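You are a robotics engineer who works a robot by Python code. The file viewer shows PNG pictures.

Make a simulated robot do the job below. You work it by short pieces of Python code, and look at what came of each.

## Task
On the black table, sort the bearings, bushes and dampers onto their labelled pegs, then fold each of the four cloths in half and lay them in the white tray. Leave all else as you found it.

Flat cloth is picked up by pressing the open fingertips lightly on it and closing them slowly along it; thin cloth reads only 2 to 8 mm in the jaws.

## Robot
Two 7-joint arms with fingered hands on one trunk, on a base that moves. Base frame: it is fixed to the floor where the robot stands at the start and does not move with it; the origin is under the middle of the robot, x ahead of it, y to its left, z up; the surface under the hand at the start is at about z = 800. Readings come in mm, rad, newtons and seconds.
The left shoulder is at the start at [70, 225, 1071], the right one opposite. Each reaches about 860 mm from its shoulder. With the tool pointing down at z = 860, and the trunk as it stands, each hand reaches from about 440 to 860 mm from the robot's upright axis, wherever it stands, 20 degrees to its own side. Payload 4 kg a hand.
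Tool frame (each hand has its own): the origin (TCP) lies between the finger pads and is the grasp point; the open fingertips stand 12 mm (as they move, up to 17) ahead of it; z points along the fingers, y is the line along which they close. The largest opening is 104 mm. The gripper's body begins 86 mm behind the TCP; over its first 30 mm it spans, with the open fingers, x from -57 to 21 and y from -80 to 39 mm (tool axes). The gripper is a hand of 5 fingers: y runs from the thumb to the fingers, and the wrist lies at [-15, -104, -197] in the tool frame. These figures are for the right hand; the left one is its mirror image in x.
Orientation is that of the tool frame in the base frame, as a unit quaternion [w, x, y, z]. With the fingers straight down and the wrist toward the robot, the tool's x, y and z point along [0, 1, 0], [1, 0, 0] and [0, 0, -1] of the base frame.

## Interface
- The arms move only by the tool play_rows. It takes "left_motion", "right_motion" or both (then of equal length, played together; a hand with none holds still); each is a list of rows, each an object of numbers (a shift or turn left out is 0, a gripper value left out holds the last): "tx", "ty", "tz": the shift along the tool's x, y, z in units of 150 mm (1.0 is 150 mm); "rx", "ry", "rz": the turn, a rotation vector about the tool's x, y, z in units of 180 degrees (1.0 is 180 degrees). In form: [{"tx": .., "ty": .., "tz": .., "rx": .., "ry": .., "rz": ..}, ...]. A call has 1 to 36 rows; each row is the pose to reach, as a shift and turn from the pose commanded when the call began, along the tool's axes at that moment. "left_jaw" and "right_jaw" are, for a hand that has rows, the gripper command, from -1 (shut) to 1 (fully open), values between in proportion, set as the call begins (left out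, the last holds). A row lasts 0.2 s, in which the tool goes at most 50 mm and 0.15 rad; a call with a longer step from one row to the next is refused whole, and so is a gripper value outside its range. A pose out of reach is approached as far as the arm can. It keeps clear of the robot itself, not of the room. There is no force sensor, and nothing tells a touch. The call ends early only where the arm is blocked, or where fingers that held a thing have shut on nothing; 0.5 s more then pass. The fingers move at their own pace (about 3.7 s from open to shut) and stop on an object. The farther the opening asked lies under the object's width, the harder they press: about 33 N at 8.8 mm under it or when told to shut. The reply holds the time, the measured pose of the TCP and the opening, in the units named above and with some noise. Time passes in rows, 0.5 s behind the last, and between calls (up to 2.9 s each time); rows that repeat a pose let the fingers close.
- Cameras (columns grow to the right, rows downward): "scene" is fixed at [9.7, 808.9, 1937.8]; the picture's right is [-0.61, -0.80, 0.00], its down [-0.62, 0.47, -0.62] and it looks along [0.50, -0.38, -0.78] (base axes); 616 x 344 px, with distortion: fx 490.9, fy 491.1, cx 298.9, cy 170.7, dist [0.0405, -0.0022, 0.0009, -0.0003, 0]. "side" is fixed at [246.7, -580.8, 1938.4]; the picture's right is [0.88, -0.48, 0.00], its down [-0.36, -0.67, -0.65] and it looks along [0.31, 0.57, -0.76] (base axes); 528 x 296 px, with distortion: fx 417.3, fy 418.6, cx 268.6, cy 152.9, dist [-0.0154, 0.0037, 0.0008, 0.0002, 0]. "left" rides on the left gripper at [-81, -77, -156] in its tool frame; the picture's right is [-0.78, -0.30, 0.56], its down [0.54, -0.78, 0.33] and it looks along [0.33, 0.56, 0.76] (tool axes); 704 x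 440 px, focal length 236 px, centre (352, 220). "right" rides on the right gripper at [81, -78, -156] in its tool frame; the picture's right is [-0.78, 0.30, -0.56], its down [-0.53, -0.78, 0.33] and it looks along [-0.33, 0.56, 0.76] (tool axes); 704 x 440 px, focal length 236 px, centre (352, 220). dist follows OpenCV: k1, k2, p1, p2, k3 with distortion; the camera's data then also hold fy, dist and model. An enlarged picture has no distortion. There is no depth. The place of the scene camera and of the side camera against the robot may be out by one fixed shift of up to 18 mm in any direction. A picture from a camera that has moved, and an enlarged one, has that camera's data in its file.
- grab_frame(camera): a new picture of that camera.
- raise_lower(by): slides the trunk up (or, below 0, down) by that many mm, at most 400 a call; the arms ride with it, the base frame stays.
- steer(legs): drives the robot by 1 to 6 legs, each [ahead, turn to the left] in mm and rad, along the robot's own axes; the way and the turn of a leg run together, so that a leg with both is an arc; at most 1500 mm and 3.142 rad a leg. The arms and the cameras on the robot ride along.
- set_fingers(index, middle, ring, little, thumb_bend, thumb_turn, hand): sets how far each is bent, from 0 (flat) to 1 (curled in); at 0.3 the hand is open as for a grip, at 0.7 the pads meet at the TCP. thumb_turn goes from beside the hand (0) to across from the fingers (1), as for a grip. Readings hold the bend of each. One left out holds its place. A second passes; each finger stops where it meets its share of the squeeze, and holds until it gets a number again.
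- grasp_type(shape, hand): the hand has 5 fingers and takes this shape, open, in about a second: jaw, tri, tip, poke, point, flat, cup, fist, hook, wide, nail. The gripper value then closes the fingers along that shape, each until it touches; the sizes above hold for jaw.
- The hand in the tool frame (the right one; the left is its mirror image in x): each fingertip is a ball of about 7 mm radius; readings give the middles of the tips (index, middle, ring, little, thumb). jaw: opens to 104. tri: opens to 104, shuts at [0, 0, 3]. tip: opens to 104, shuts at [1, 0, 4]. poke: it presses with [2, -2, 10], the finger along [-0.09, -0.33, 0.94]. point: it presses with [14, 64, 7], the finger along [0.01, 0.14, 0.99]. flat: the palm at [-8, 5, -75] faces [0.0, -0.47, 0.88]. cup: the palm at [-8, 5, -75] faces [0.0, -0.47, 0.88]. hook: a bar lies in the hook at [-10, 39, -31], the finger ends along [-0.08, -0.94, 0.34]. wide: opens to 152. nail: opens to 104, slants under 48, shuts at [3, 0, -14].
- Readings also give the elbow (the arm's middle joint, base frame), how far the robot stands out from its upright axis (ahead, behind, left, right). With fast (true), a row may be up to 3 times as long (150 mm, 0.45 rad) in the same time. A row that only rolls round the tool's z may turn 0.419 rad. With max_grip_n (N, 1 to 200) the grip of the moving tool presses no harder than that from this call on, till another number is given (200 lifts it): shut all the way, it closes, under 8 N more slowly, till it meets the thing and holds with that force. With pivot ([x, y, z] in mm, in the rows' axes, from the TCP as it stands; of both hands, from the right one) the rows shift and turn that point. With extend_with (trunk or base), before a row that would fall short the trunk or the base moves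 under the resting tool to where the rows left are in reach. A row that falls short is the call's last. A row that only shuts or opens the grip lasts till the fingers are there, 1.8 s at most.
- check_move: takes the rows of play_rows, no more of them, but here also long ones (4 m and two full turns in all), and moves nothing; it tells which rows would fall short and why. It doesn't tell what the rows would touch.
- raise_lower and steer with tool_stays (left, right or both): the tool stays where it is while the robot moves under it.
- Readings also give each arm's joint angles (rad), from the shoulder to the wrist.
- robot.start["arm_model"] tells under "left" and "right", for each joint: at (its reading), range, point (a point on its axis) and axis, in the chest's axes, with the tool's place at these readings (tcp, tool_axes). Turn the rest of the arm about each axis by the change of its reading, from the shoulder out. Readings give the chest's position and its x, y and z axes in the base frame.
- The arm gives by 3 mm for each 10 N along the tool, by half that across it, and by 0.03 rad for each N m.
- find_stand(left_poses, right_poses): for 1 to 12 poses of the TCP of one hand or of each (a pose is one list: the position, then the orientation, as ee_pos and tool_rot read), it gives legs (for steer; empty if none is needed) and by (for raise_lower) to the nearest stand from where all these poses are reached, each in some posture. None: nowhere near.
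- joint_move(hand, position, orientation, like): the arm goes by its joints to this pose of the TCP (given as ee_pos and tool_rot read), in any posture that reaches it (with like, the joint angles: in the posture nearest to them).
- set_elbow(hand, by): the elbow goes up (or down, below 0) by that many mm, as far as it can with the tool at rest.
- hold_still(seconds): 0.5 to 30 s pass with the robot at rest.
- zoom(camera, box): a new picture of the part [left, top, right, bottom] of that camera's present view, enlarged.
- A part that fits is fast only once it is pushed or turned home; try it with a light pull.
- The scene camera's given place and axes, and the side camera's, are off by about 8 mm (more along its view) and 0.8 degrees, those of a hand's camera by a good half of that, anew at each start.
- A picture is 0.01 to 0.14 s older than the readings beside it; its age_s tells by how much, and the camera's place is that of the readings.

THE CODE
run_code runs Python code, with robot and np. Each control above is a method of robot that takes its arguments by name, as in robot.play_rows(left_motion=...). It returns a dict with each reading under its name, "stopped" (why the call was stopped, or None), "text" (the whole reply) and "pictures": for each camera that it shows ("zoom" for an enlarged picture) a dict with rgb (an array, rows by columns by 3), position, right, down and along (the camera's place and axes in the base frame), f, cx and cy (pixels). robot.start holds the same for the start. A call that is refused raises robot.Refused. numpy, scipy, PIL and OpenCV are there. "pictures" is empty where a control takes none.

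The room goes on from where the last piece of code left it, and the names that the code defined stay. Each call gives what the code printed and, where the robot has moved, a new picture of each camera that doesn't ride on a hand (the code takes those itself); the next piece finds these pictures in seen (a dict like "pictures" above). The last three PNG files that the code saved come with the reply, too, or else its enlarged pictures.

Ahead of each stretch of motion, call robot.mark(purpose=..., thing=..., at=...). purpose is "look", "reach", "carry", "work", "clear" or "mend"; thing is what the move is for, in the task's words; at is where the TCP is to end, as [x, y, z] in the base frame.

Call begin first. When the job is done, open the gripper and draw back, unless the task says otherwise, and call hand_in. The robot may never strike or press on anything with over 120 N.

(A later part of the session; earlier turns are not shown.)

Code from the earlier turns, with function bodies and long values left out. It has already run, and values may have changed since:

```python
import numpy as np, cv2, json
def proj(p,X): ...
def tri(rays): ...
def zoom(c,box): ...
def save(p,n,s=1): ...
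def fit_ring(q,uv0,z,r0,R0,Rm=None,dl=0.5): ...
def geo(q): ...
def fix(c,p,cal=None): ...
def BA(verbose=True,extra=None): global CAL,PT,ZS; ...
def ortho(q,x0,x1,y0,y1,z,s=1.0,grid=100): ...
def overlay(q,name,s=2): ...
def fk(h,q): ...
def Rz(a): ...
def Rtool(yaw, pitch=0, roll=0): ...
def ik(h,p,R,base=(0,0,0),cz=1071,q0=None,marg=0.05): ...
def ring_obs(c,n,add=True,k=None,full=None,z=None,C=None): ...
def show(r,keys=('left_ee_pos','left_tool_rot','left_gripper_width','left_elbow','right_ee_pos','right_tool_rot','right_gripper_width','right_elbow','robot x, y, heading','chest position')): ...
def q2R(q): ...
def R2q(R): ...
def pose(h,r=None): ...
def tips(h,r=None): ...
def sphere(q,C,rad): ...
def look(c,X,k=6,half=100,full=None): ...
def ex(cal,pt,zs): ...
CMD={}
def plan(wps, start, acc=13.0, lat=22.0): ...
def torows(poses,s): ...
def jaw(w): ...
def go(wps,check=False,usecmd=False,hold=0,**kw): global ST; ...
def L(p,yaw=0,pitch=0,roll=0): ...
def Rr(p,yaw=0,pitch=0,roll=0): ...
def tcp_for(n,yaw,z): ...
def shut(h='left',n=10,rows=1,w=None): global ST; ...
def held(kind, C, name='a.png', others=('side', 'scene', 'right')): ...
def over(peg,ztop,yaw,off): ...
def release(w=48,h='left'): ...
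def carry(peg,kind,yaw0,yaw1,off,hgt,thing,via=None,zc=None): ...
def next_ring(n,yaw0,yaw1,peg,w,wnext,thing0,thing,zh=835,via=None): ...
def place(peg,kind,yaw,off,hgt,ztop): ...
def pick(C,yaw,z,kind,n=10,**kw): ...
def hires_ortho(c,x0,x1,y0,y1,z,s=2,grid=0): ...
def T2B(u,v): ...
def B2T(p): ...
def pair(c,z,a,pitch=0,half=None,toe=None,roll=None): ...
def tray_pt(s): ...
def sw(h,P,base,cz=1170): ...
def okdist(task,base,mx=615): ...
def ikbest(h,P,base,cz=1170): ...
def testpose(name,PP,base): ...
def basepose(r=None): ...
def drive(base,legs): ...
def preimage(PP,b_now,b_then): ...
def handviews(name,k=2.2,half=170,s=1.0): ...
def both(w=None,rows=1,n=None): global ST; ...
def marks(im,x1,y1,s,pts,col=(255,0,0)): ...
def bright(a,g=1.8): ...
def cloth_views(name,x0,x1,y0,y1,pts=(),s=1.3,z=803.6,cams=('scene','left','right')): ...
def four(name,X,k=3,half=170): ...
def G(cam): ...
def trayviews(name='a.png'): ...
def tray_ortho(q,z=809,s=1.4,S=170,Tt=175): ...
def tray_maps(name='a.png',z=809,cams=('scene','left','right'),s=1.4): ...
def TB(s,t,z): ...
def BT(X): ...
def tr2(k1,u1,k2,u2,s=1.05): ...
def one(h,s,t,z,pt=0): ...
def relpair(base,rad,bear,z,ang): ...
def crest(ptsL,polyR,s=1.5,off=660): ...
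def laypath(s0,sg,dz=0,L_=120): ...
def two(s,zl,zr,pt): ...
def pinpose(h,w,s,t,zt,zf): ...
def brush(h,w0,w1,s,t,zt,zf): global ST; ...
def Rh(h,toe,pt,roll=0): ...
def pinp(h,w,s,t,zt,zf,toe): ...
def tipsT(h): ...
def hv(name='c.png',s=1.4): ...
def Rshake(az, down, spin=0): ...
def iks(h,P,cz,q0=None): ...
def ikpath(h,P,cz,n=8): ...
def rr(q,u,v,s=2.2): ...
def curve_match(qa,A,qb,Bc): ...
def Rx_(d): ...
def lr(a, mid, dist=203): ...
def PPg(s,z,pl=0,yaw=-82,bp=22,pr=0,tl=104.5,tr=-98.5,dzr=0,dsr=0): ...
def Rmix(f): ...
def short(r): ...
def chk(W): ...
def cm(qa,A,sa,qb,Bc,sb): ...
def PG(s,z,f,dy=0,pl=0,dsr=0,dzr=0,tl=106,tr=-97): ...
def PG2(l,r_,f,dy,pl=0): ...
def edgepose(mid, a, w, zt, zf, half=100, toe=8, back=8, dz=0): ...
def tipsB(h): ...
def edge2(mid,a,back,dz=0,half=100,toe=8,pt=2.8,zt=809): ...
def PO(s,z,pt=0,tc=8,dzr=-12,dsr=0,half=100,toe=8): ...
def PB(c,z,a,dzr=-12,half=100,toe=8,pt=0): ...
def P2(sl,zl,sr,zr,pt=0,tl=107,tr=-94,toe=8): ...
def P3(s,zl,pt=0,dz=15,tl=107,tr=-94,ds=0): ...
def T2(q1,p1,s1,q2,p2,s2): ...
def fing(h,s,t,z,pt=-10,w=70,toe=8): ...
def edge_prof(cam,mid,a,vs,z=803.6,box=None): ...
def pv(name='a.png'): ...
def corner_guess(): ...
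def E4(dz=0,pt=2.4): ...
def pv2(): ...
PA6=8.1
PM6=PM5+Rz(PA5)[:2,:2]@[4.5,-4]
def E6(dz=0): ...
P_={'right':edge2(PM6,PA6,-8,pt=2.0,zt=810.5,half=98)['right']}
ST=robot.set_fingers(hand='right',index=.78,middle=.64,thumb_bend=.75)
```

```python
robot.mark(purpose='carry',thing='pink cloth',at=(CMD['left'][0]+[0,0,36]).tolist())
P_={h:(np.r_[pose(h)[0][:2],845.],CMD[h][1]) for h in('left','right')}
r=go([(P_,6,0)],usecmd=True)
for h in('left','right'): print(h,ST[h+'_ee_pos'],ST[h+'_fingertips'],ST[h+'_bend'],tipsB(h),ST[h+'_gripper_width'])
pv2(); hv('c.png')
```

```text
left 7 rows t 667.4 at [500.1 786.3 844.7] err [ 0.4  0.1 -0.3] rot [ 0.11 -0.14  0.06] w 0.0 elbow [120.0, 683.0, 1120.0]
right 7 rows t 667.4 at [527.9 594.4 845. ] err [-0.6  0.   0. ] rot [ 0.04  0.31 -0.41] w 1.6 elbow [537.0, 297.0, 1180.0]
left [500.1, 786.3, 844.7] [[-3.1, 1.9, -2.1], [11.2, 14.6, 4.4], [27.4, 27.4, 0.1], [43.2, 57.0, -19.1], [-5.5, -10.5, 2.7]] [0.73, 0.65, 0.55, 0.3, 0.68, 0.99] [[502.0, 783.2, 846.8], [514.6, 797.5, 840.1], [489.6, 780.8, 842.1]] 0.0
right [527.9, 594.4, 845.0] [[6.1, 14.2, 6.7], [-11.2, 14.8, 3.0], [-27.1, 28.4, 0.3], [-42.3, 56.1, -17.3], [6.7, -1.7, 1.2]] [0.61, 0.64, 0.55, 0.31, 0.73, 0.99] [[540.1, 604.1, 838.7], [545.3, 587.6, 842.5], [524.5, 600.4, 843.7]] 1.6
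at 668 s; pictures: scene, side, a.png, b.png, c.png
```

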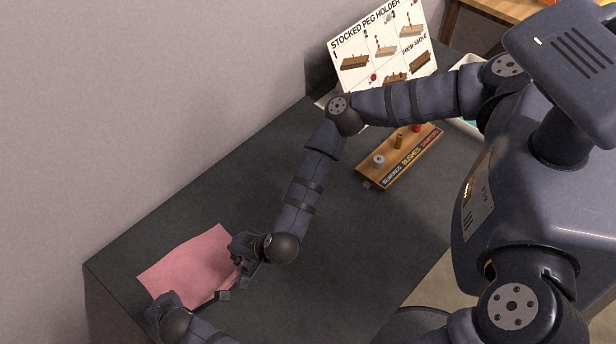

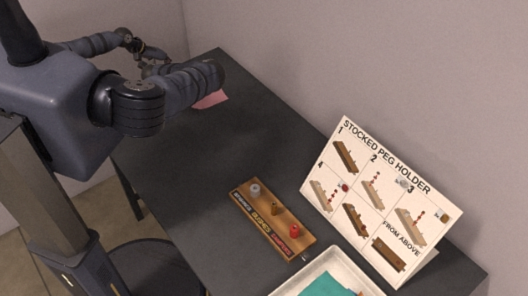

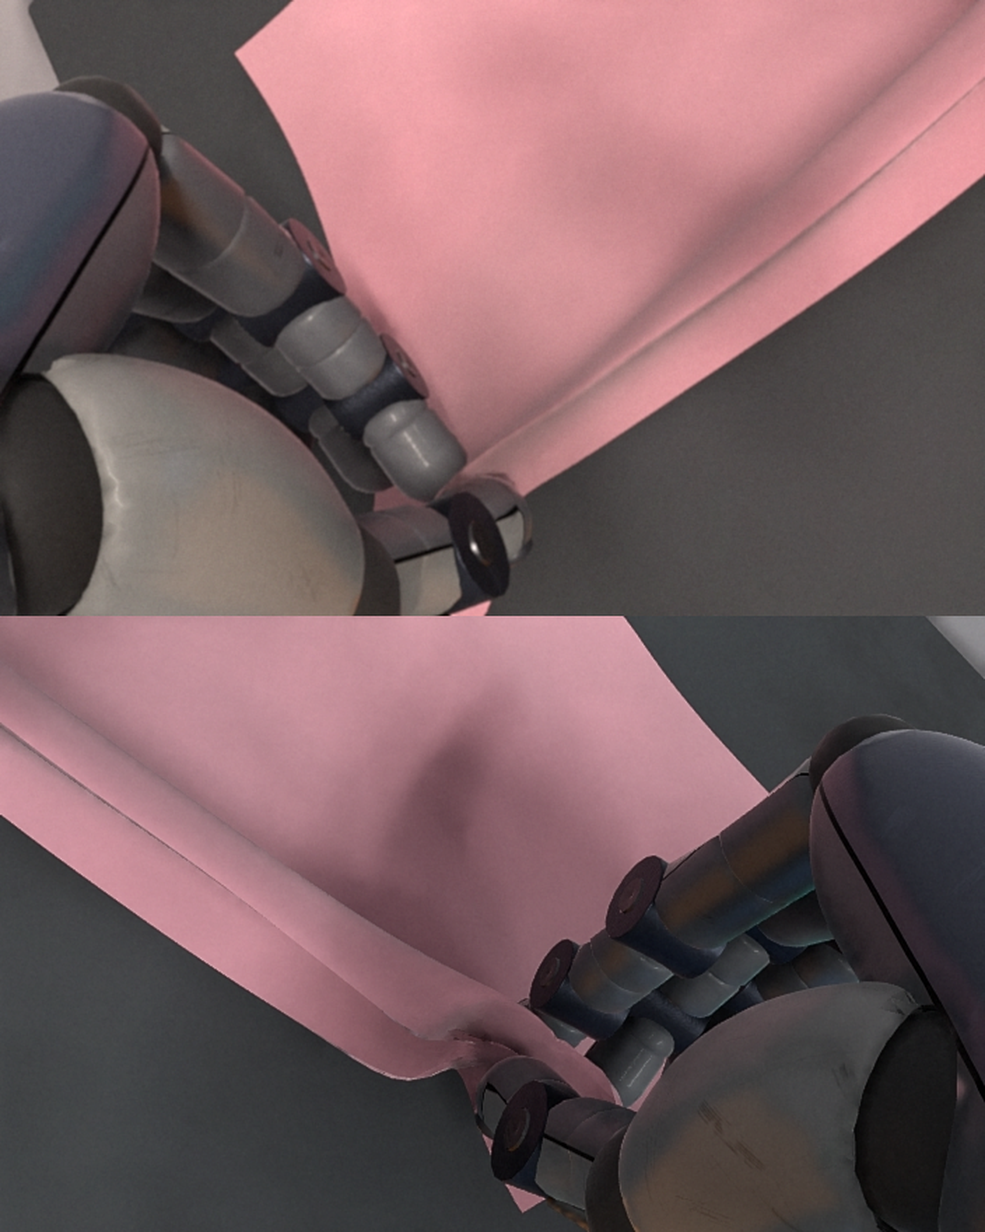

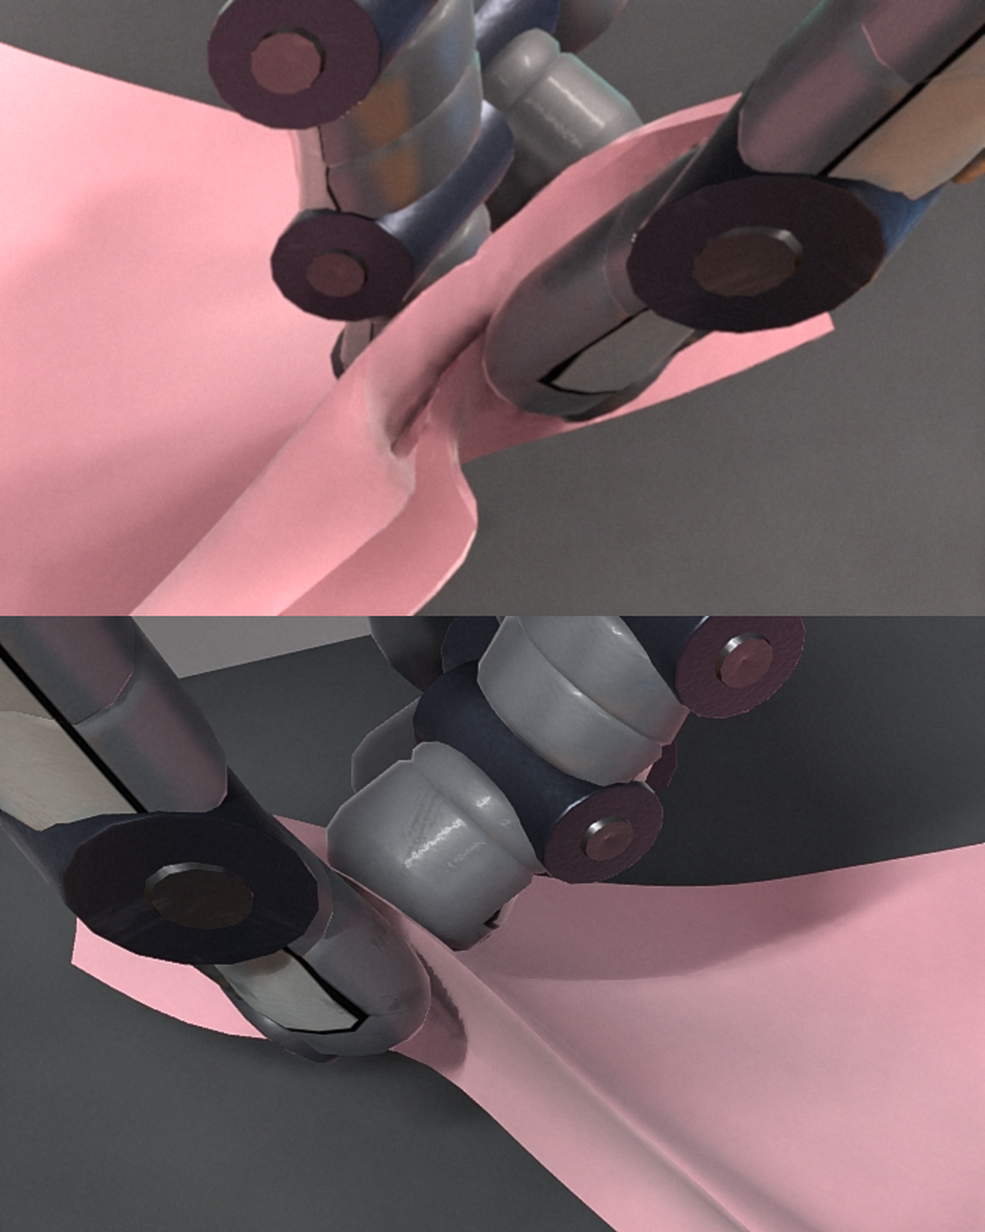

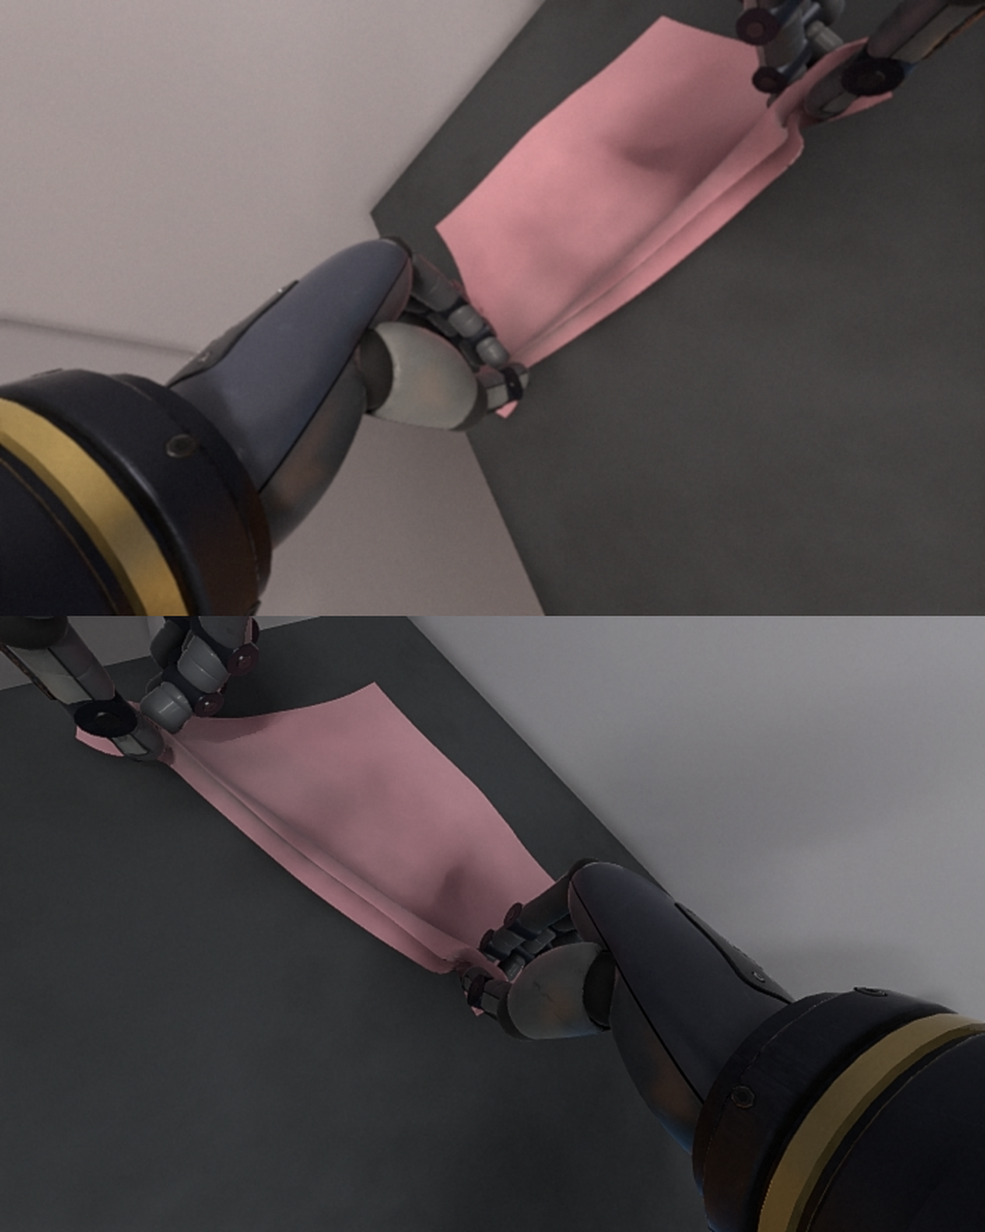

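```python
b0=basepose(); legsB=[[-133,0],[0,np.radians(-48-b0[2])],[200,0]]
b1=drive(b0,legsB); print(b0,b1,B2T(b1))
def PK(s,z,pt=0,tc=2,dzr=-26,dsr=0): return PO(s,z,pt,tc=tc,dzr=dzr,dsr=dsr,half=97.5)
TR=preimage(PK(-140,1135,-3),b0,b1)
mid=(pose('left')[0][:2]+pose('right')[0][:2])/2; uu=Rz(8.2)[:2,0]
W=[(PB(mid+uu*20,930,8.2,dzr=-15,half=97.5),18,30),(PB(mid+uu*25,1040,8.2,dzr=-24,half=97.5),20,45),(TR,20,0)]
print({h:TR[h][0].round() for h in TR}); print(chk(W))
```

```text
[108.1        227.2         41.07920414] [141.67046311  -8.82349014 -48.        ] [137.98598746 -33.29025924]
{'left': array([ 299.,  717., 1135.]), 'right': array([ 331.,  525., 1109.])}
(24, 'every row is in reach')
at 668 s; pictures: scene, side
```

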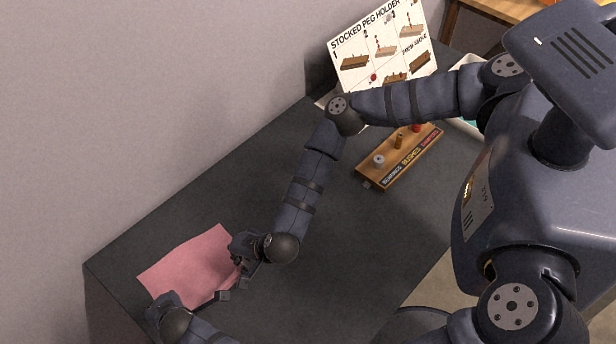

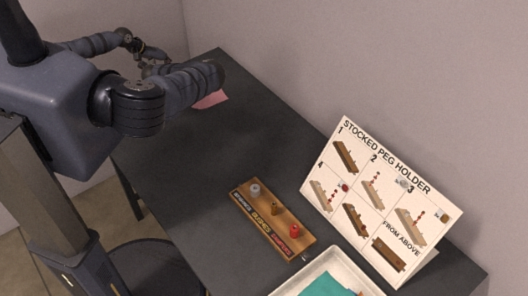

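```python
robot.mark(purpose='carry',thing='pink cloth',at=TR['left'][0].tolist())
r=go(W,usecmd=True)
for h in('left','right'): print(h,ST[h+'_fingertips'],ST[h+'_bend'],ST[h+'_gripper_width'])
qa=fix('left',zoom('left',[340,20,700,400])); qb=fix('right',zoom('right',[10,20,370,400]))
save(bright(qa['rgb'],1.2),'a.png',2); save(bright(qb['rgb'],1.4),'b.png',2)
qs=fix('scene',zoom('scene',[160,190,400,344])); save(qs['rgb'],'c.png',2)
```

```text
left 24 rows t 672.9 at [ 298.7  716.6 1133.9] err [ 0.2 -0.5 -1.1] rot [ 0.14 -0.37  0.14] w 0.0 elbow [-93.0, 746.0, 1241.0]
right 24 rows t 672.9 at [ 331.3  525.7 1110. ] err [0.7 0.9 1. ] rot [-0.09  0.31 -0.07] w 1.6 elbow [524.0, 350.0, 1363.0]
left [[-3.1, 1.9, -2.1], [11.2, 14.6, 4.4], [26.7, 27.0, 1.1], [43.2, 57.0, -19.1], [-5.5, -10.5, 2.7]] [0.73, 0.65, 0.55, 0.3, 0.68, 0.99] 0.0
right [[6.1, 14.2, 6.7], [-11.2, 14.8, 3.0], [-27.1, 28.4, 0.3], [-42.3, 56.1, -17.3], [6.7, -1.7, 1.2]] [0.61, 0.64, 0.55, 0.31, 0.73, 0.99] 1.6
at 675 s; pictures: scene, side, a.png, b.png, c.png
```

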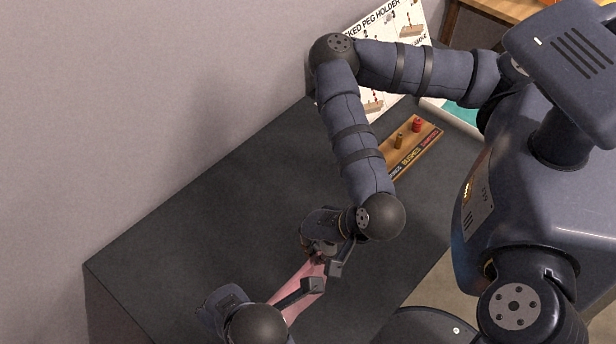

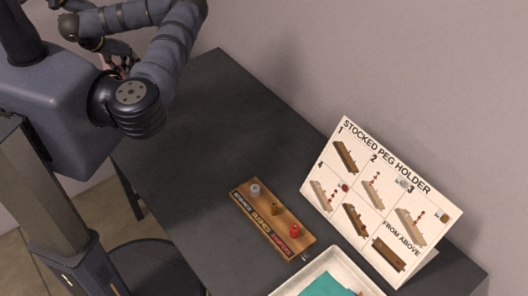

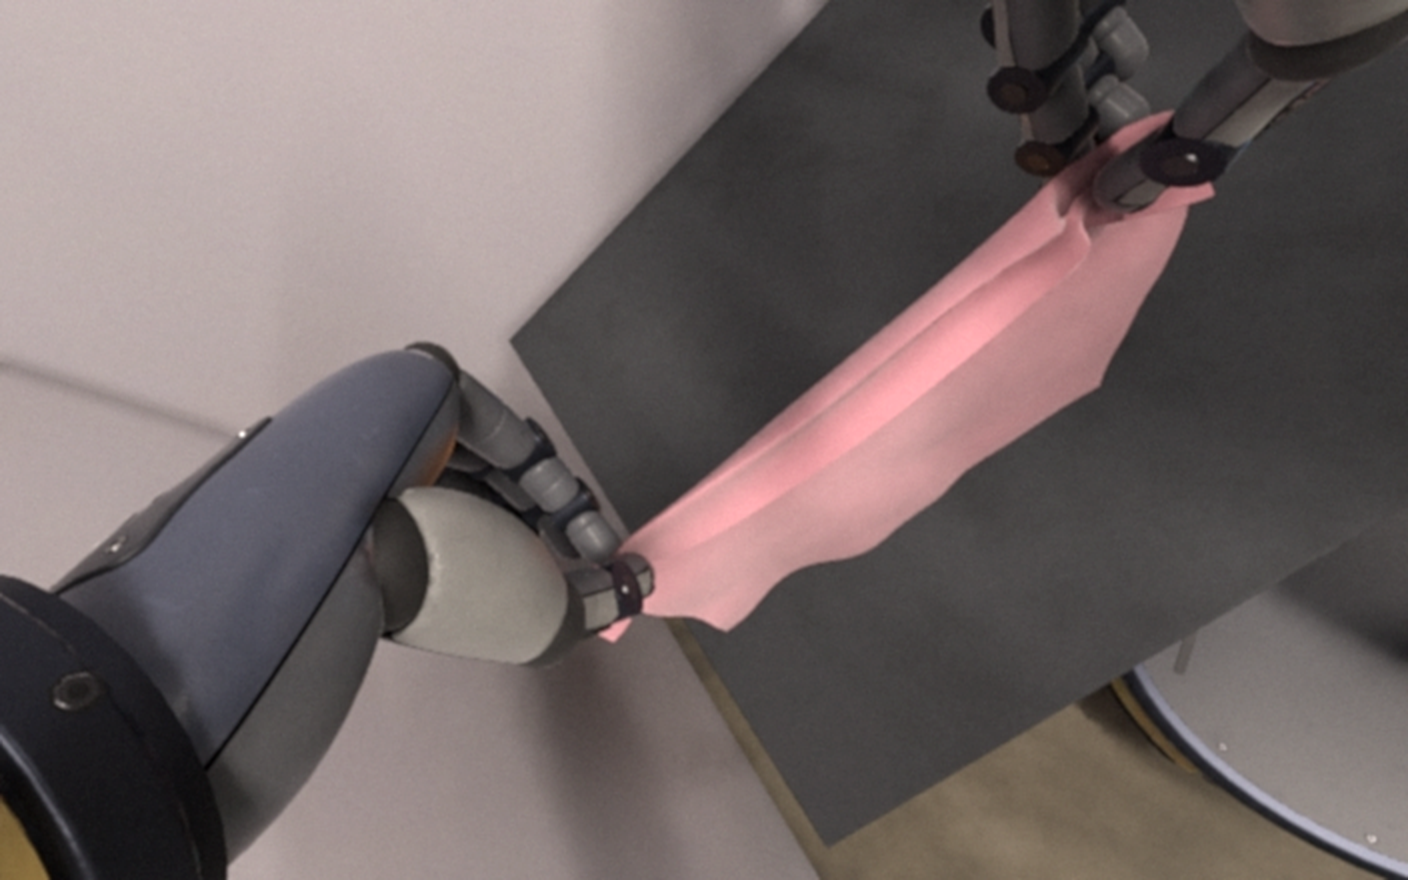

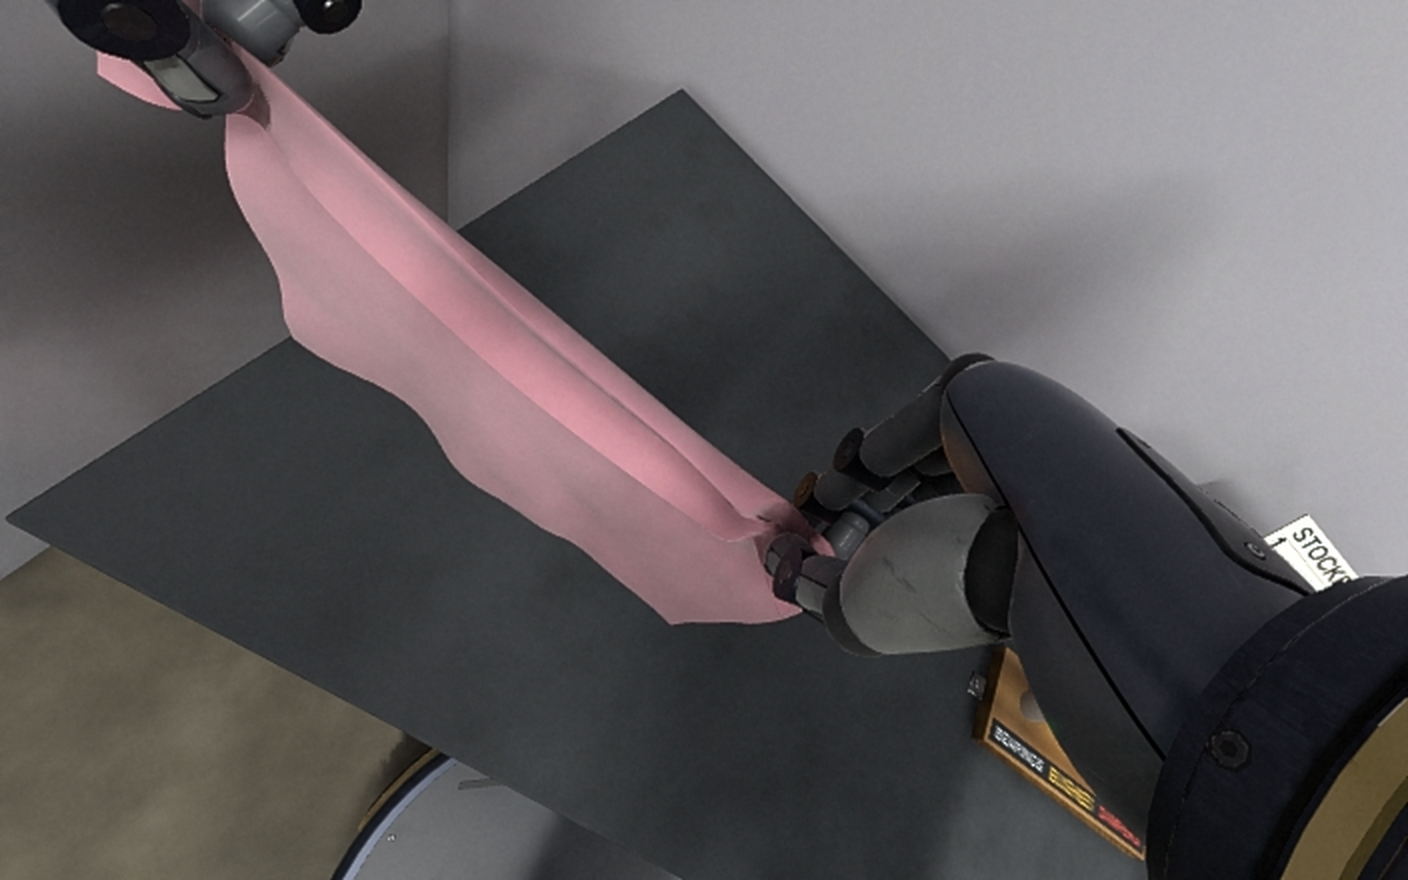

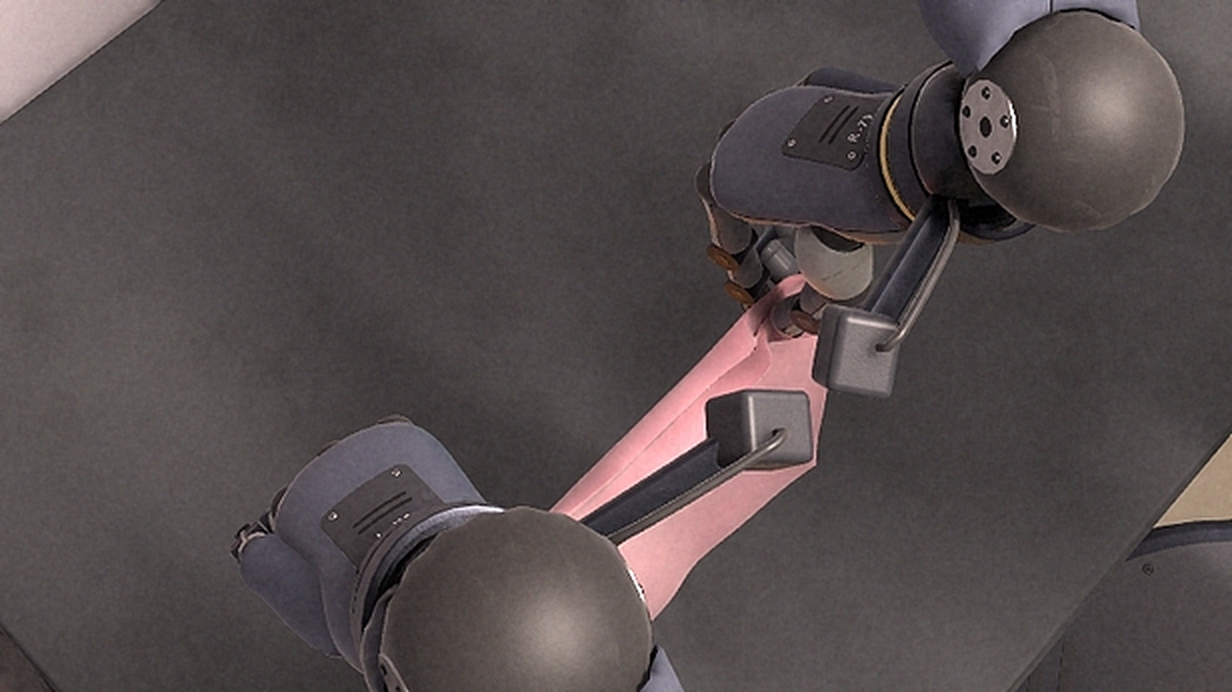

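```python
pl,pr=pose('left')[0],pose('right')[0]; aa=np.degrees(np.arctan2(*(pl-pr)[[1,0]]))-90
for a_,b_ in [((727,631),(292,337)),((1100,385),(671,625)),((868,552),(460,475)),((612,641),(98,75))]:
    X,e=tri([rr(qa,*a_,2),rr(qb,*b_,2)]); print((Rz(-aa)@(X-np.r_[(pl+pr)[:2]/2,0])).round(1),np.round(e[0],1))
X,e=tri([rr(qa,1100,385,2),rr(qs,815,465,2)]); print((Rz(-aa)@(X-np.r_[(pl+pr)[:2]/2,0])).round(1),np.round(e[0],1))
```

```text
[  2.1 124.6 949.7] 0.8
[  -4.6 -111.6  938. ] 0.3
[ -4.5  30.3 939.1] 0.8
[ -13.6  121.5 1104.9] 0.3
[  -3.6 -114.   932. ] 0.0
at 675 s; pictures: none, as the robot has not moved
```

```python
b0=basepose(); legsB=[[-133,0],[0,np.radians(-48-b0[2])],[200,0]]; print(b0,drive(b0,legsB))
robot.mark(purpose='carry',thing='pink cloth',at=PK(-140,1135)['left'][0].tolist())
ST=robot.steer(legs=legsB); CMD.clear()
print(ST['stopped'],basepose(),[BT(pose(h)[0]).round(1) for h in('left','right')],[ST[h+'_gripper_width'] for h in('left','right')])
qa=fix('left',zoom('left',[340,20,700,400])); qb=fix('right',zoom('right',[10,20,370,400]))
save(np.vstack([qa['rgb'],qb['rgb']]),'a.png',1.5)
qd=fix('side',zoom('side',[200,150,420,296])); save(bright(qd['rgb'],1.2),'b.png',2.4)
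qs=fix('scene',zoom('scene',[380,0,580,170])); save(qs['rgb'],'c.png',2)
```

```text
[108.4        227.5         41.08352284] [141.9770508  -8.5310467 -48.       ]
None [139.          -9.6        -48.67717019] [array([-134.4,   92.9, 1134.5]), array([-135.4, -100.7, 1110.2])] [0.0, 0.9]
at 684 s; pictures: scene, side, a.png, b.png, c.png
```

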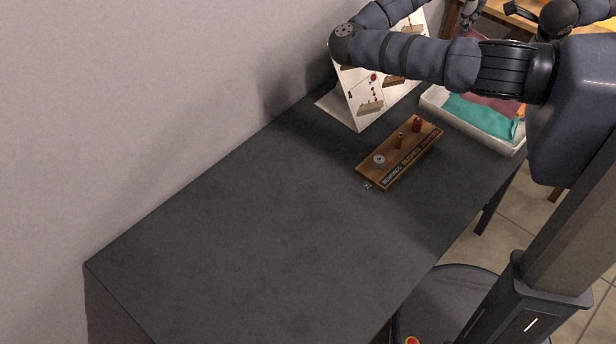

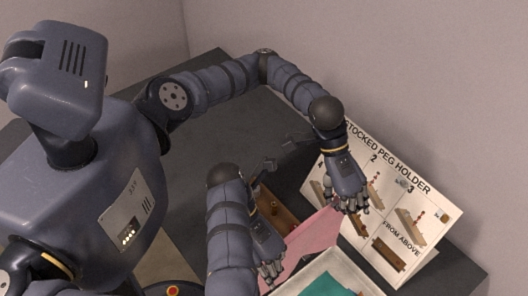

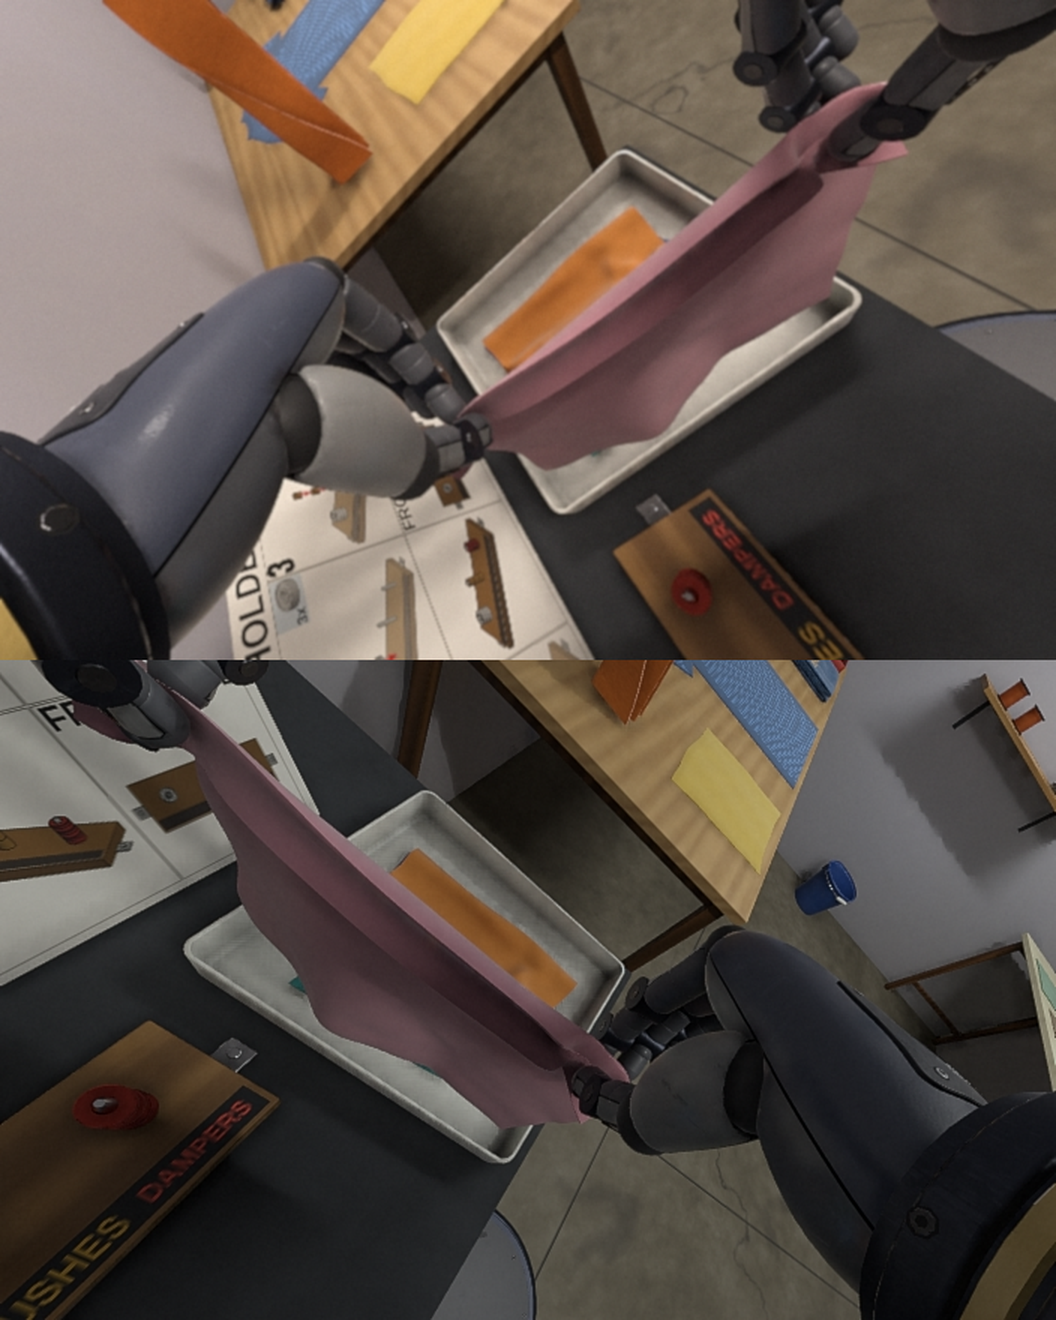

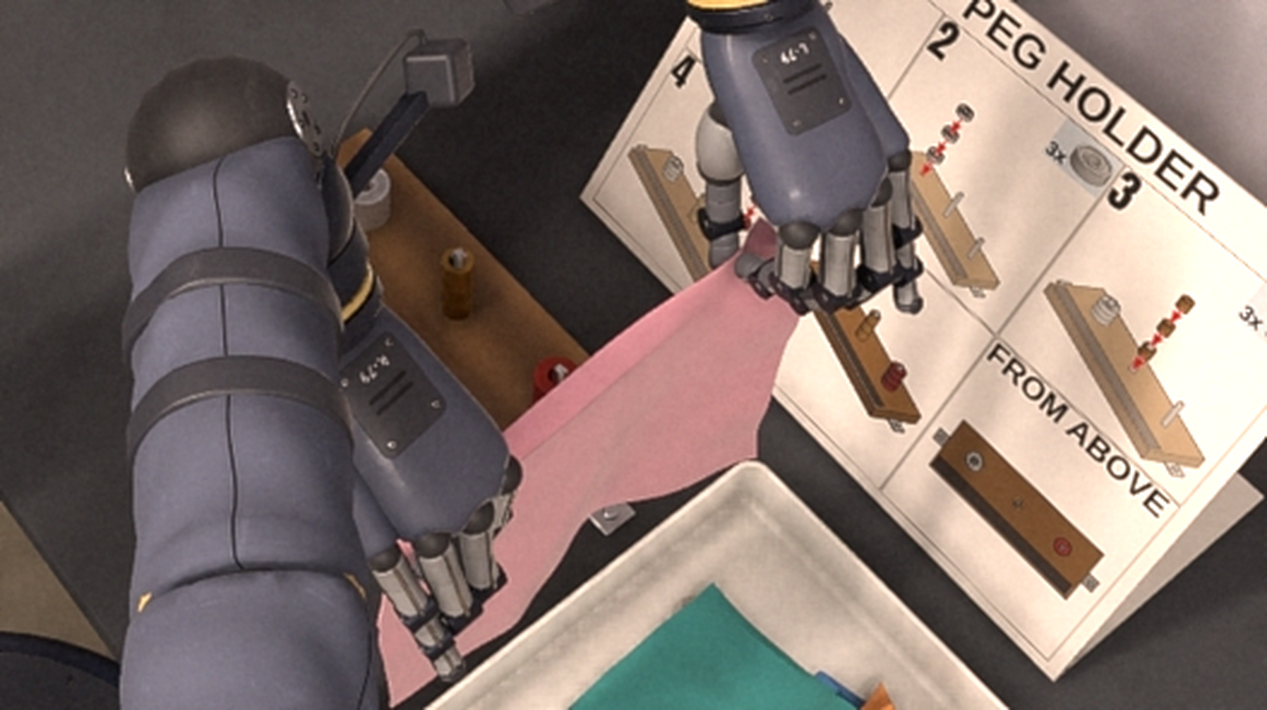

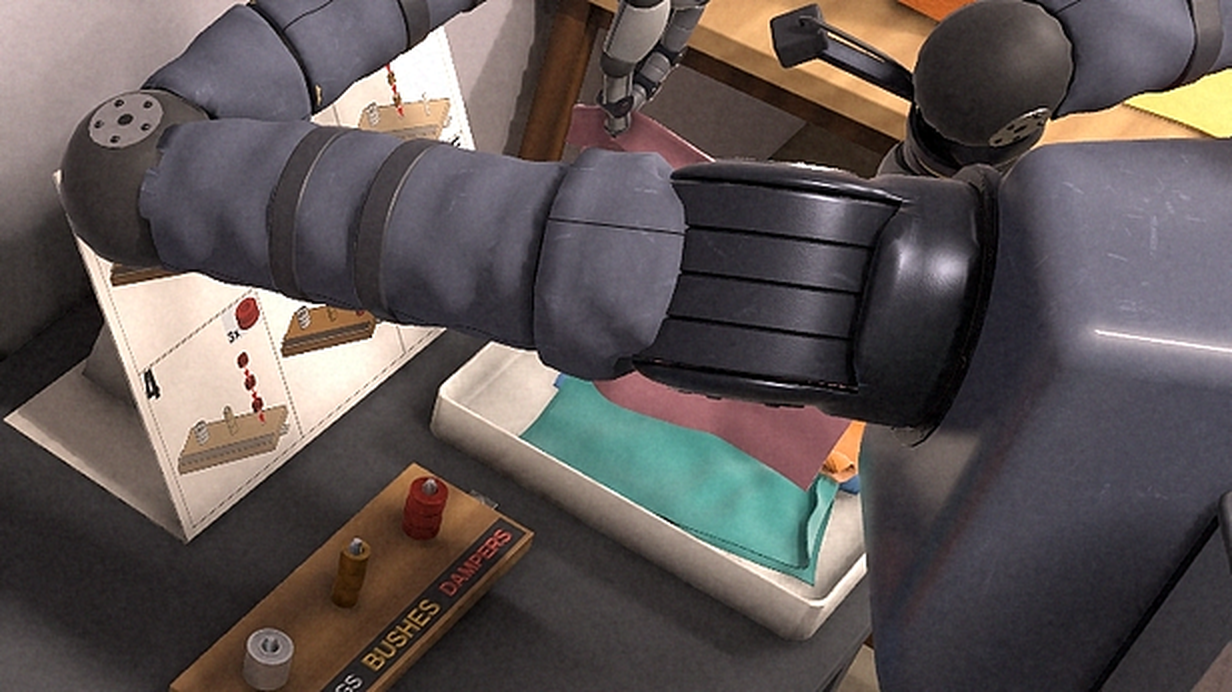

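```python
T2(qd,(757,458),2.4,qa,(540,470),1.5); T2(qd,(757,458),2.4,qb,(243,905-660),1.5)
T2(qd,(392,707),2.4,qa,(830,296),1.5); T2(qd,(392,707),2.4,qb,(502,1129-660),1.5); T2(qd,(392,707),2.4,qs,(808,489),2)
T2(qd,(597,508),2.4,qa,(655,436),1.5); T2(qd,(597,508),2.4,qb,(330,1035-660),1.5)
T2(qs,(578,105),2,qb,(78,722-660),1.5)
o,d=rr(qd,757,458,2.4)
for z in (890,900,910,920,930,940,950): print(z,BT(o+d*(z-o[2])/d[2]).round())
```

```text
(757, 458) [-121.3  128.6  926.5] 2.1
(757, 458) [-116.7  119.1  943.9] 1.0
(392, 707) [-140.8 -116.8  921. ] 2.9
(392, 707) [-136.8 -116.7  927.1] 0.3
(392, 707) [-136.  -116.9  929.1] 0.1
(597, 508) [-152.9   36.5  929.4] 0.3
(597, 508) [-151.1   28.3  939.6] 4.0
(578, 105) [-151.   109.2 1127.9] 10.4
890 [-132.  144.  890.]
900 [-129.  139.  900.]
910 [-127.  134.  910.]
920 [-124.  130.  920.]
930 [-121.  125.  930.]
940 [-118.  120.  940.]
950 [-115.  115.  950.]
at 684 s; pictures: none, as the robot has not moved
```

```python
def PK(s,z,pt=0,tc=0,dzr=-24,dsr=0): return PO(s,z,pt,tc=tc,dzr=dzr,dsr=dsr,half=97)
W=[(PK(-165,1095,-6,tc=-3),18,20),(PK(-190,1066,-8,tc=-3),14,12),(PK(-192,1034,-8,tc=-3),12,14),(PK(-130,1008,-5,tc=-3),14,20),(PK(-50,966,0,tc=-3),14,0)]
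print(chk(W))
robot.mark(purpose='carry',thing='pink cloth',at=W[-1][0]['left'][0].tolist())
r=go(W)
hv('a.png')
qd=fix('side',zoom('side',[230,190,420,296])); save(bright(qd['rgb'],1.2),'b.png',2.2)
qs=fix('scene',zoom('scene',[405,60,545,170])); save(qs['rgb'],'c.png',2)
```

```text
(20, 'every row is in reach')
left 20 rows t 688.5 at [ 645.4 -281.1  965.8] err [-0.  -0.2 -0.2] rot [-0.23 -0.   -0.22] w 0.0 elbow [638.0, 134.0, 1156.0]
right 20 rows t 688.5 at [ 454.5 -316.4  942. ] err [-0.1 -0.5  0. ] rot [0.34 0.05 0.24] w 0.9 elbow [220.0, -455.0, 1228.0]
at 689 s; pictures: scene, side, a.png, b.png, c.png
```

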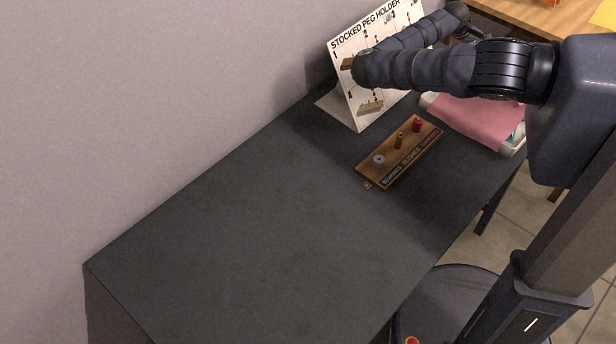

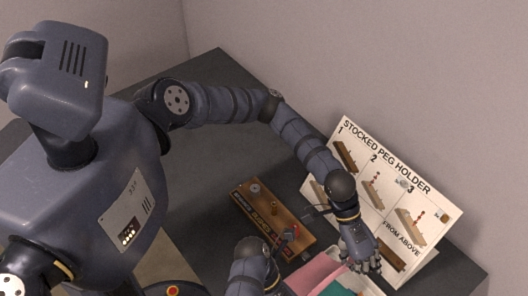

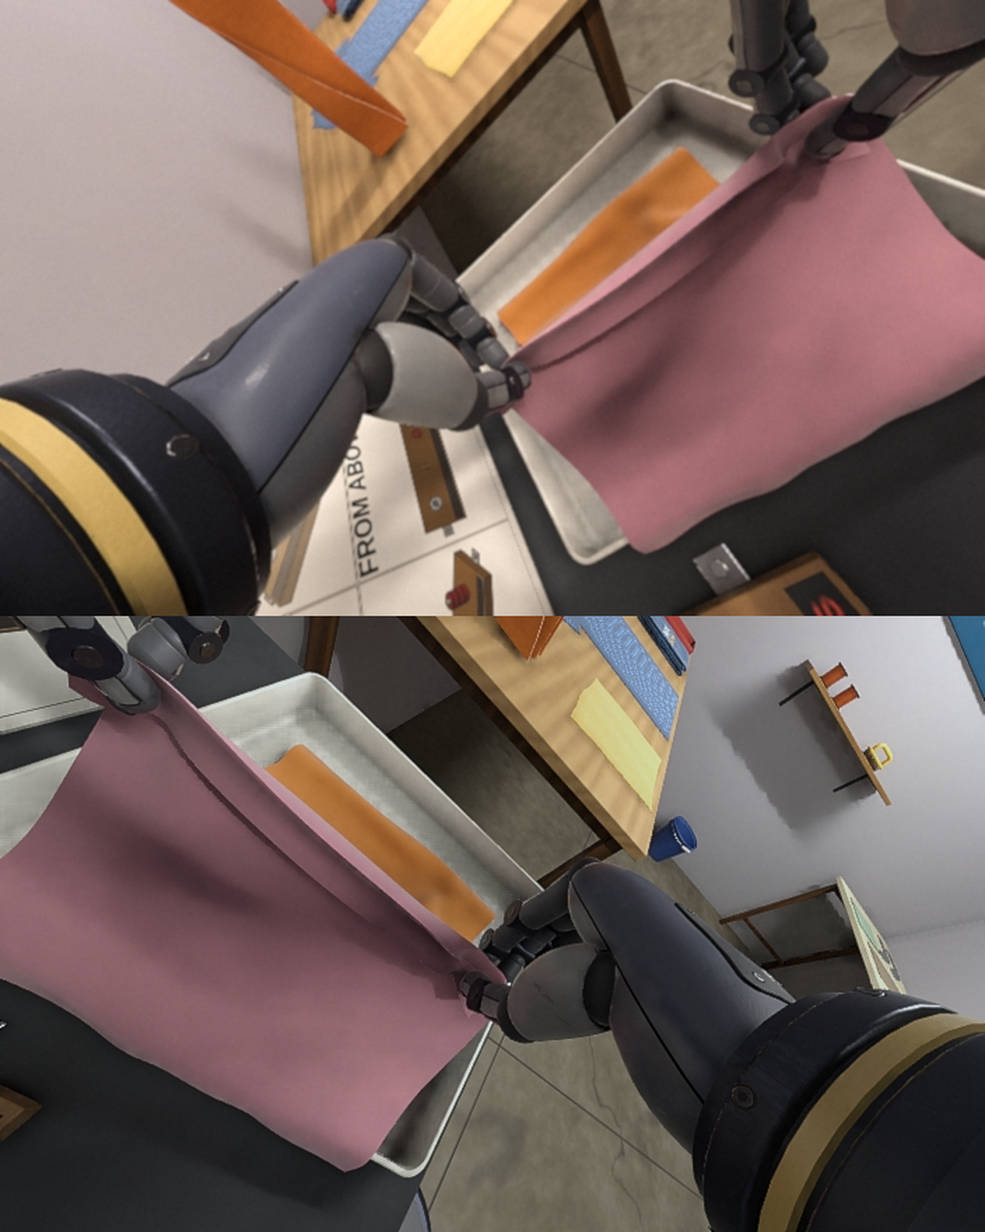

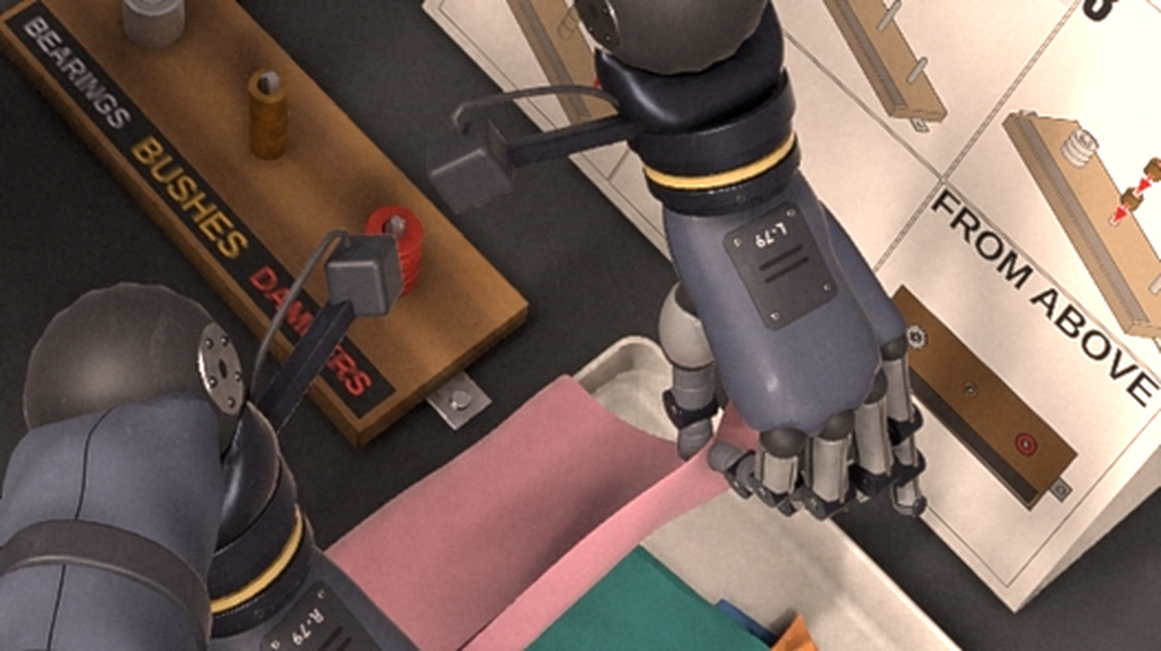

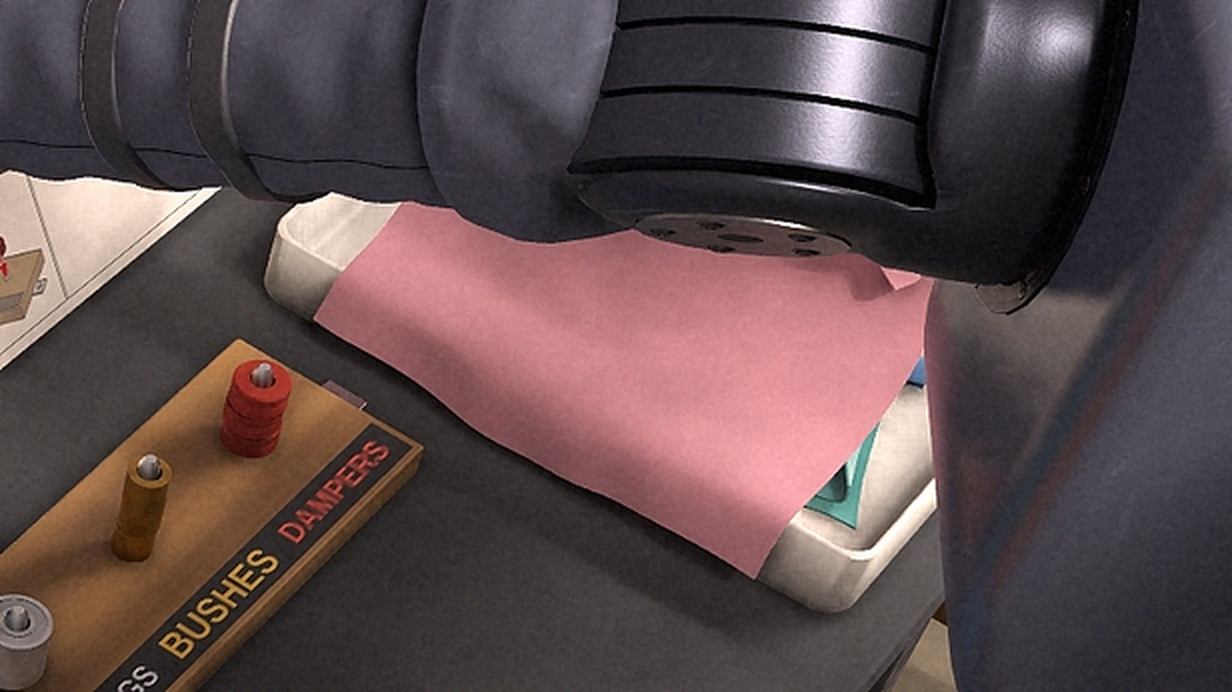

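```python
W=[(PK(-10,932,0,tc=-3,dsr=-8),13,20),(PK(22,905,0,tc=-3,dsr=-14),9,0)]
print(chk(W))
robot.mark(purpose='carry',thing='pink cloth',at=W[-1][0]['left'][0].tolist())
r=go(W,usecmd=True)
hv('a.png')
qd=fix('side',zoom('side',[230,190,420,296])); save(bright(qd['rgb'],1.2),'b.png',2.2)
qs=fix('scene',zoom('scene',[405,60,545,170])); save(qs['rgb'],'c.png',2)
```

```text
(10, 'every row is in reach')
left 10 rows t 691.5 at [ 658.4 -352.1  904.9] err [-0.  -0.4 -0.1] rot [-0.23 -0.   -0.22] w 0.0 elbow [620.0, 59.0, 1124.0]
right 10 rows t 691.5 at [ 465.2 -373.3  880.2] err [ 0.1 -0.4 -0.8] rot [0.34 0.05 0.24] w 0.9 elbow [202.0, -462.0, 1208.0]
at 693 s; pictures: scene, side, a.png, b.png, c.png
```

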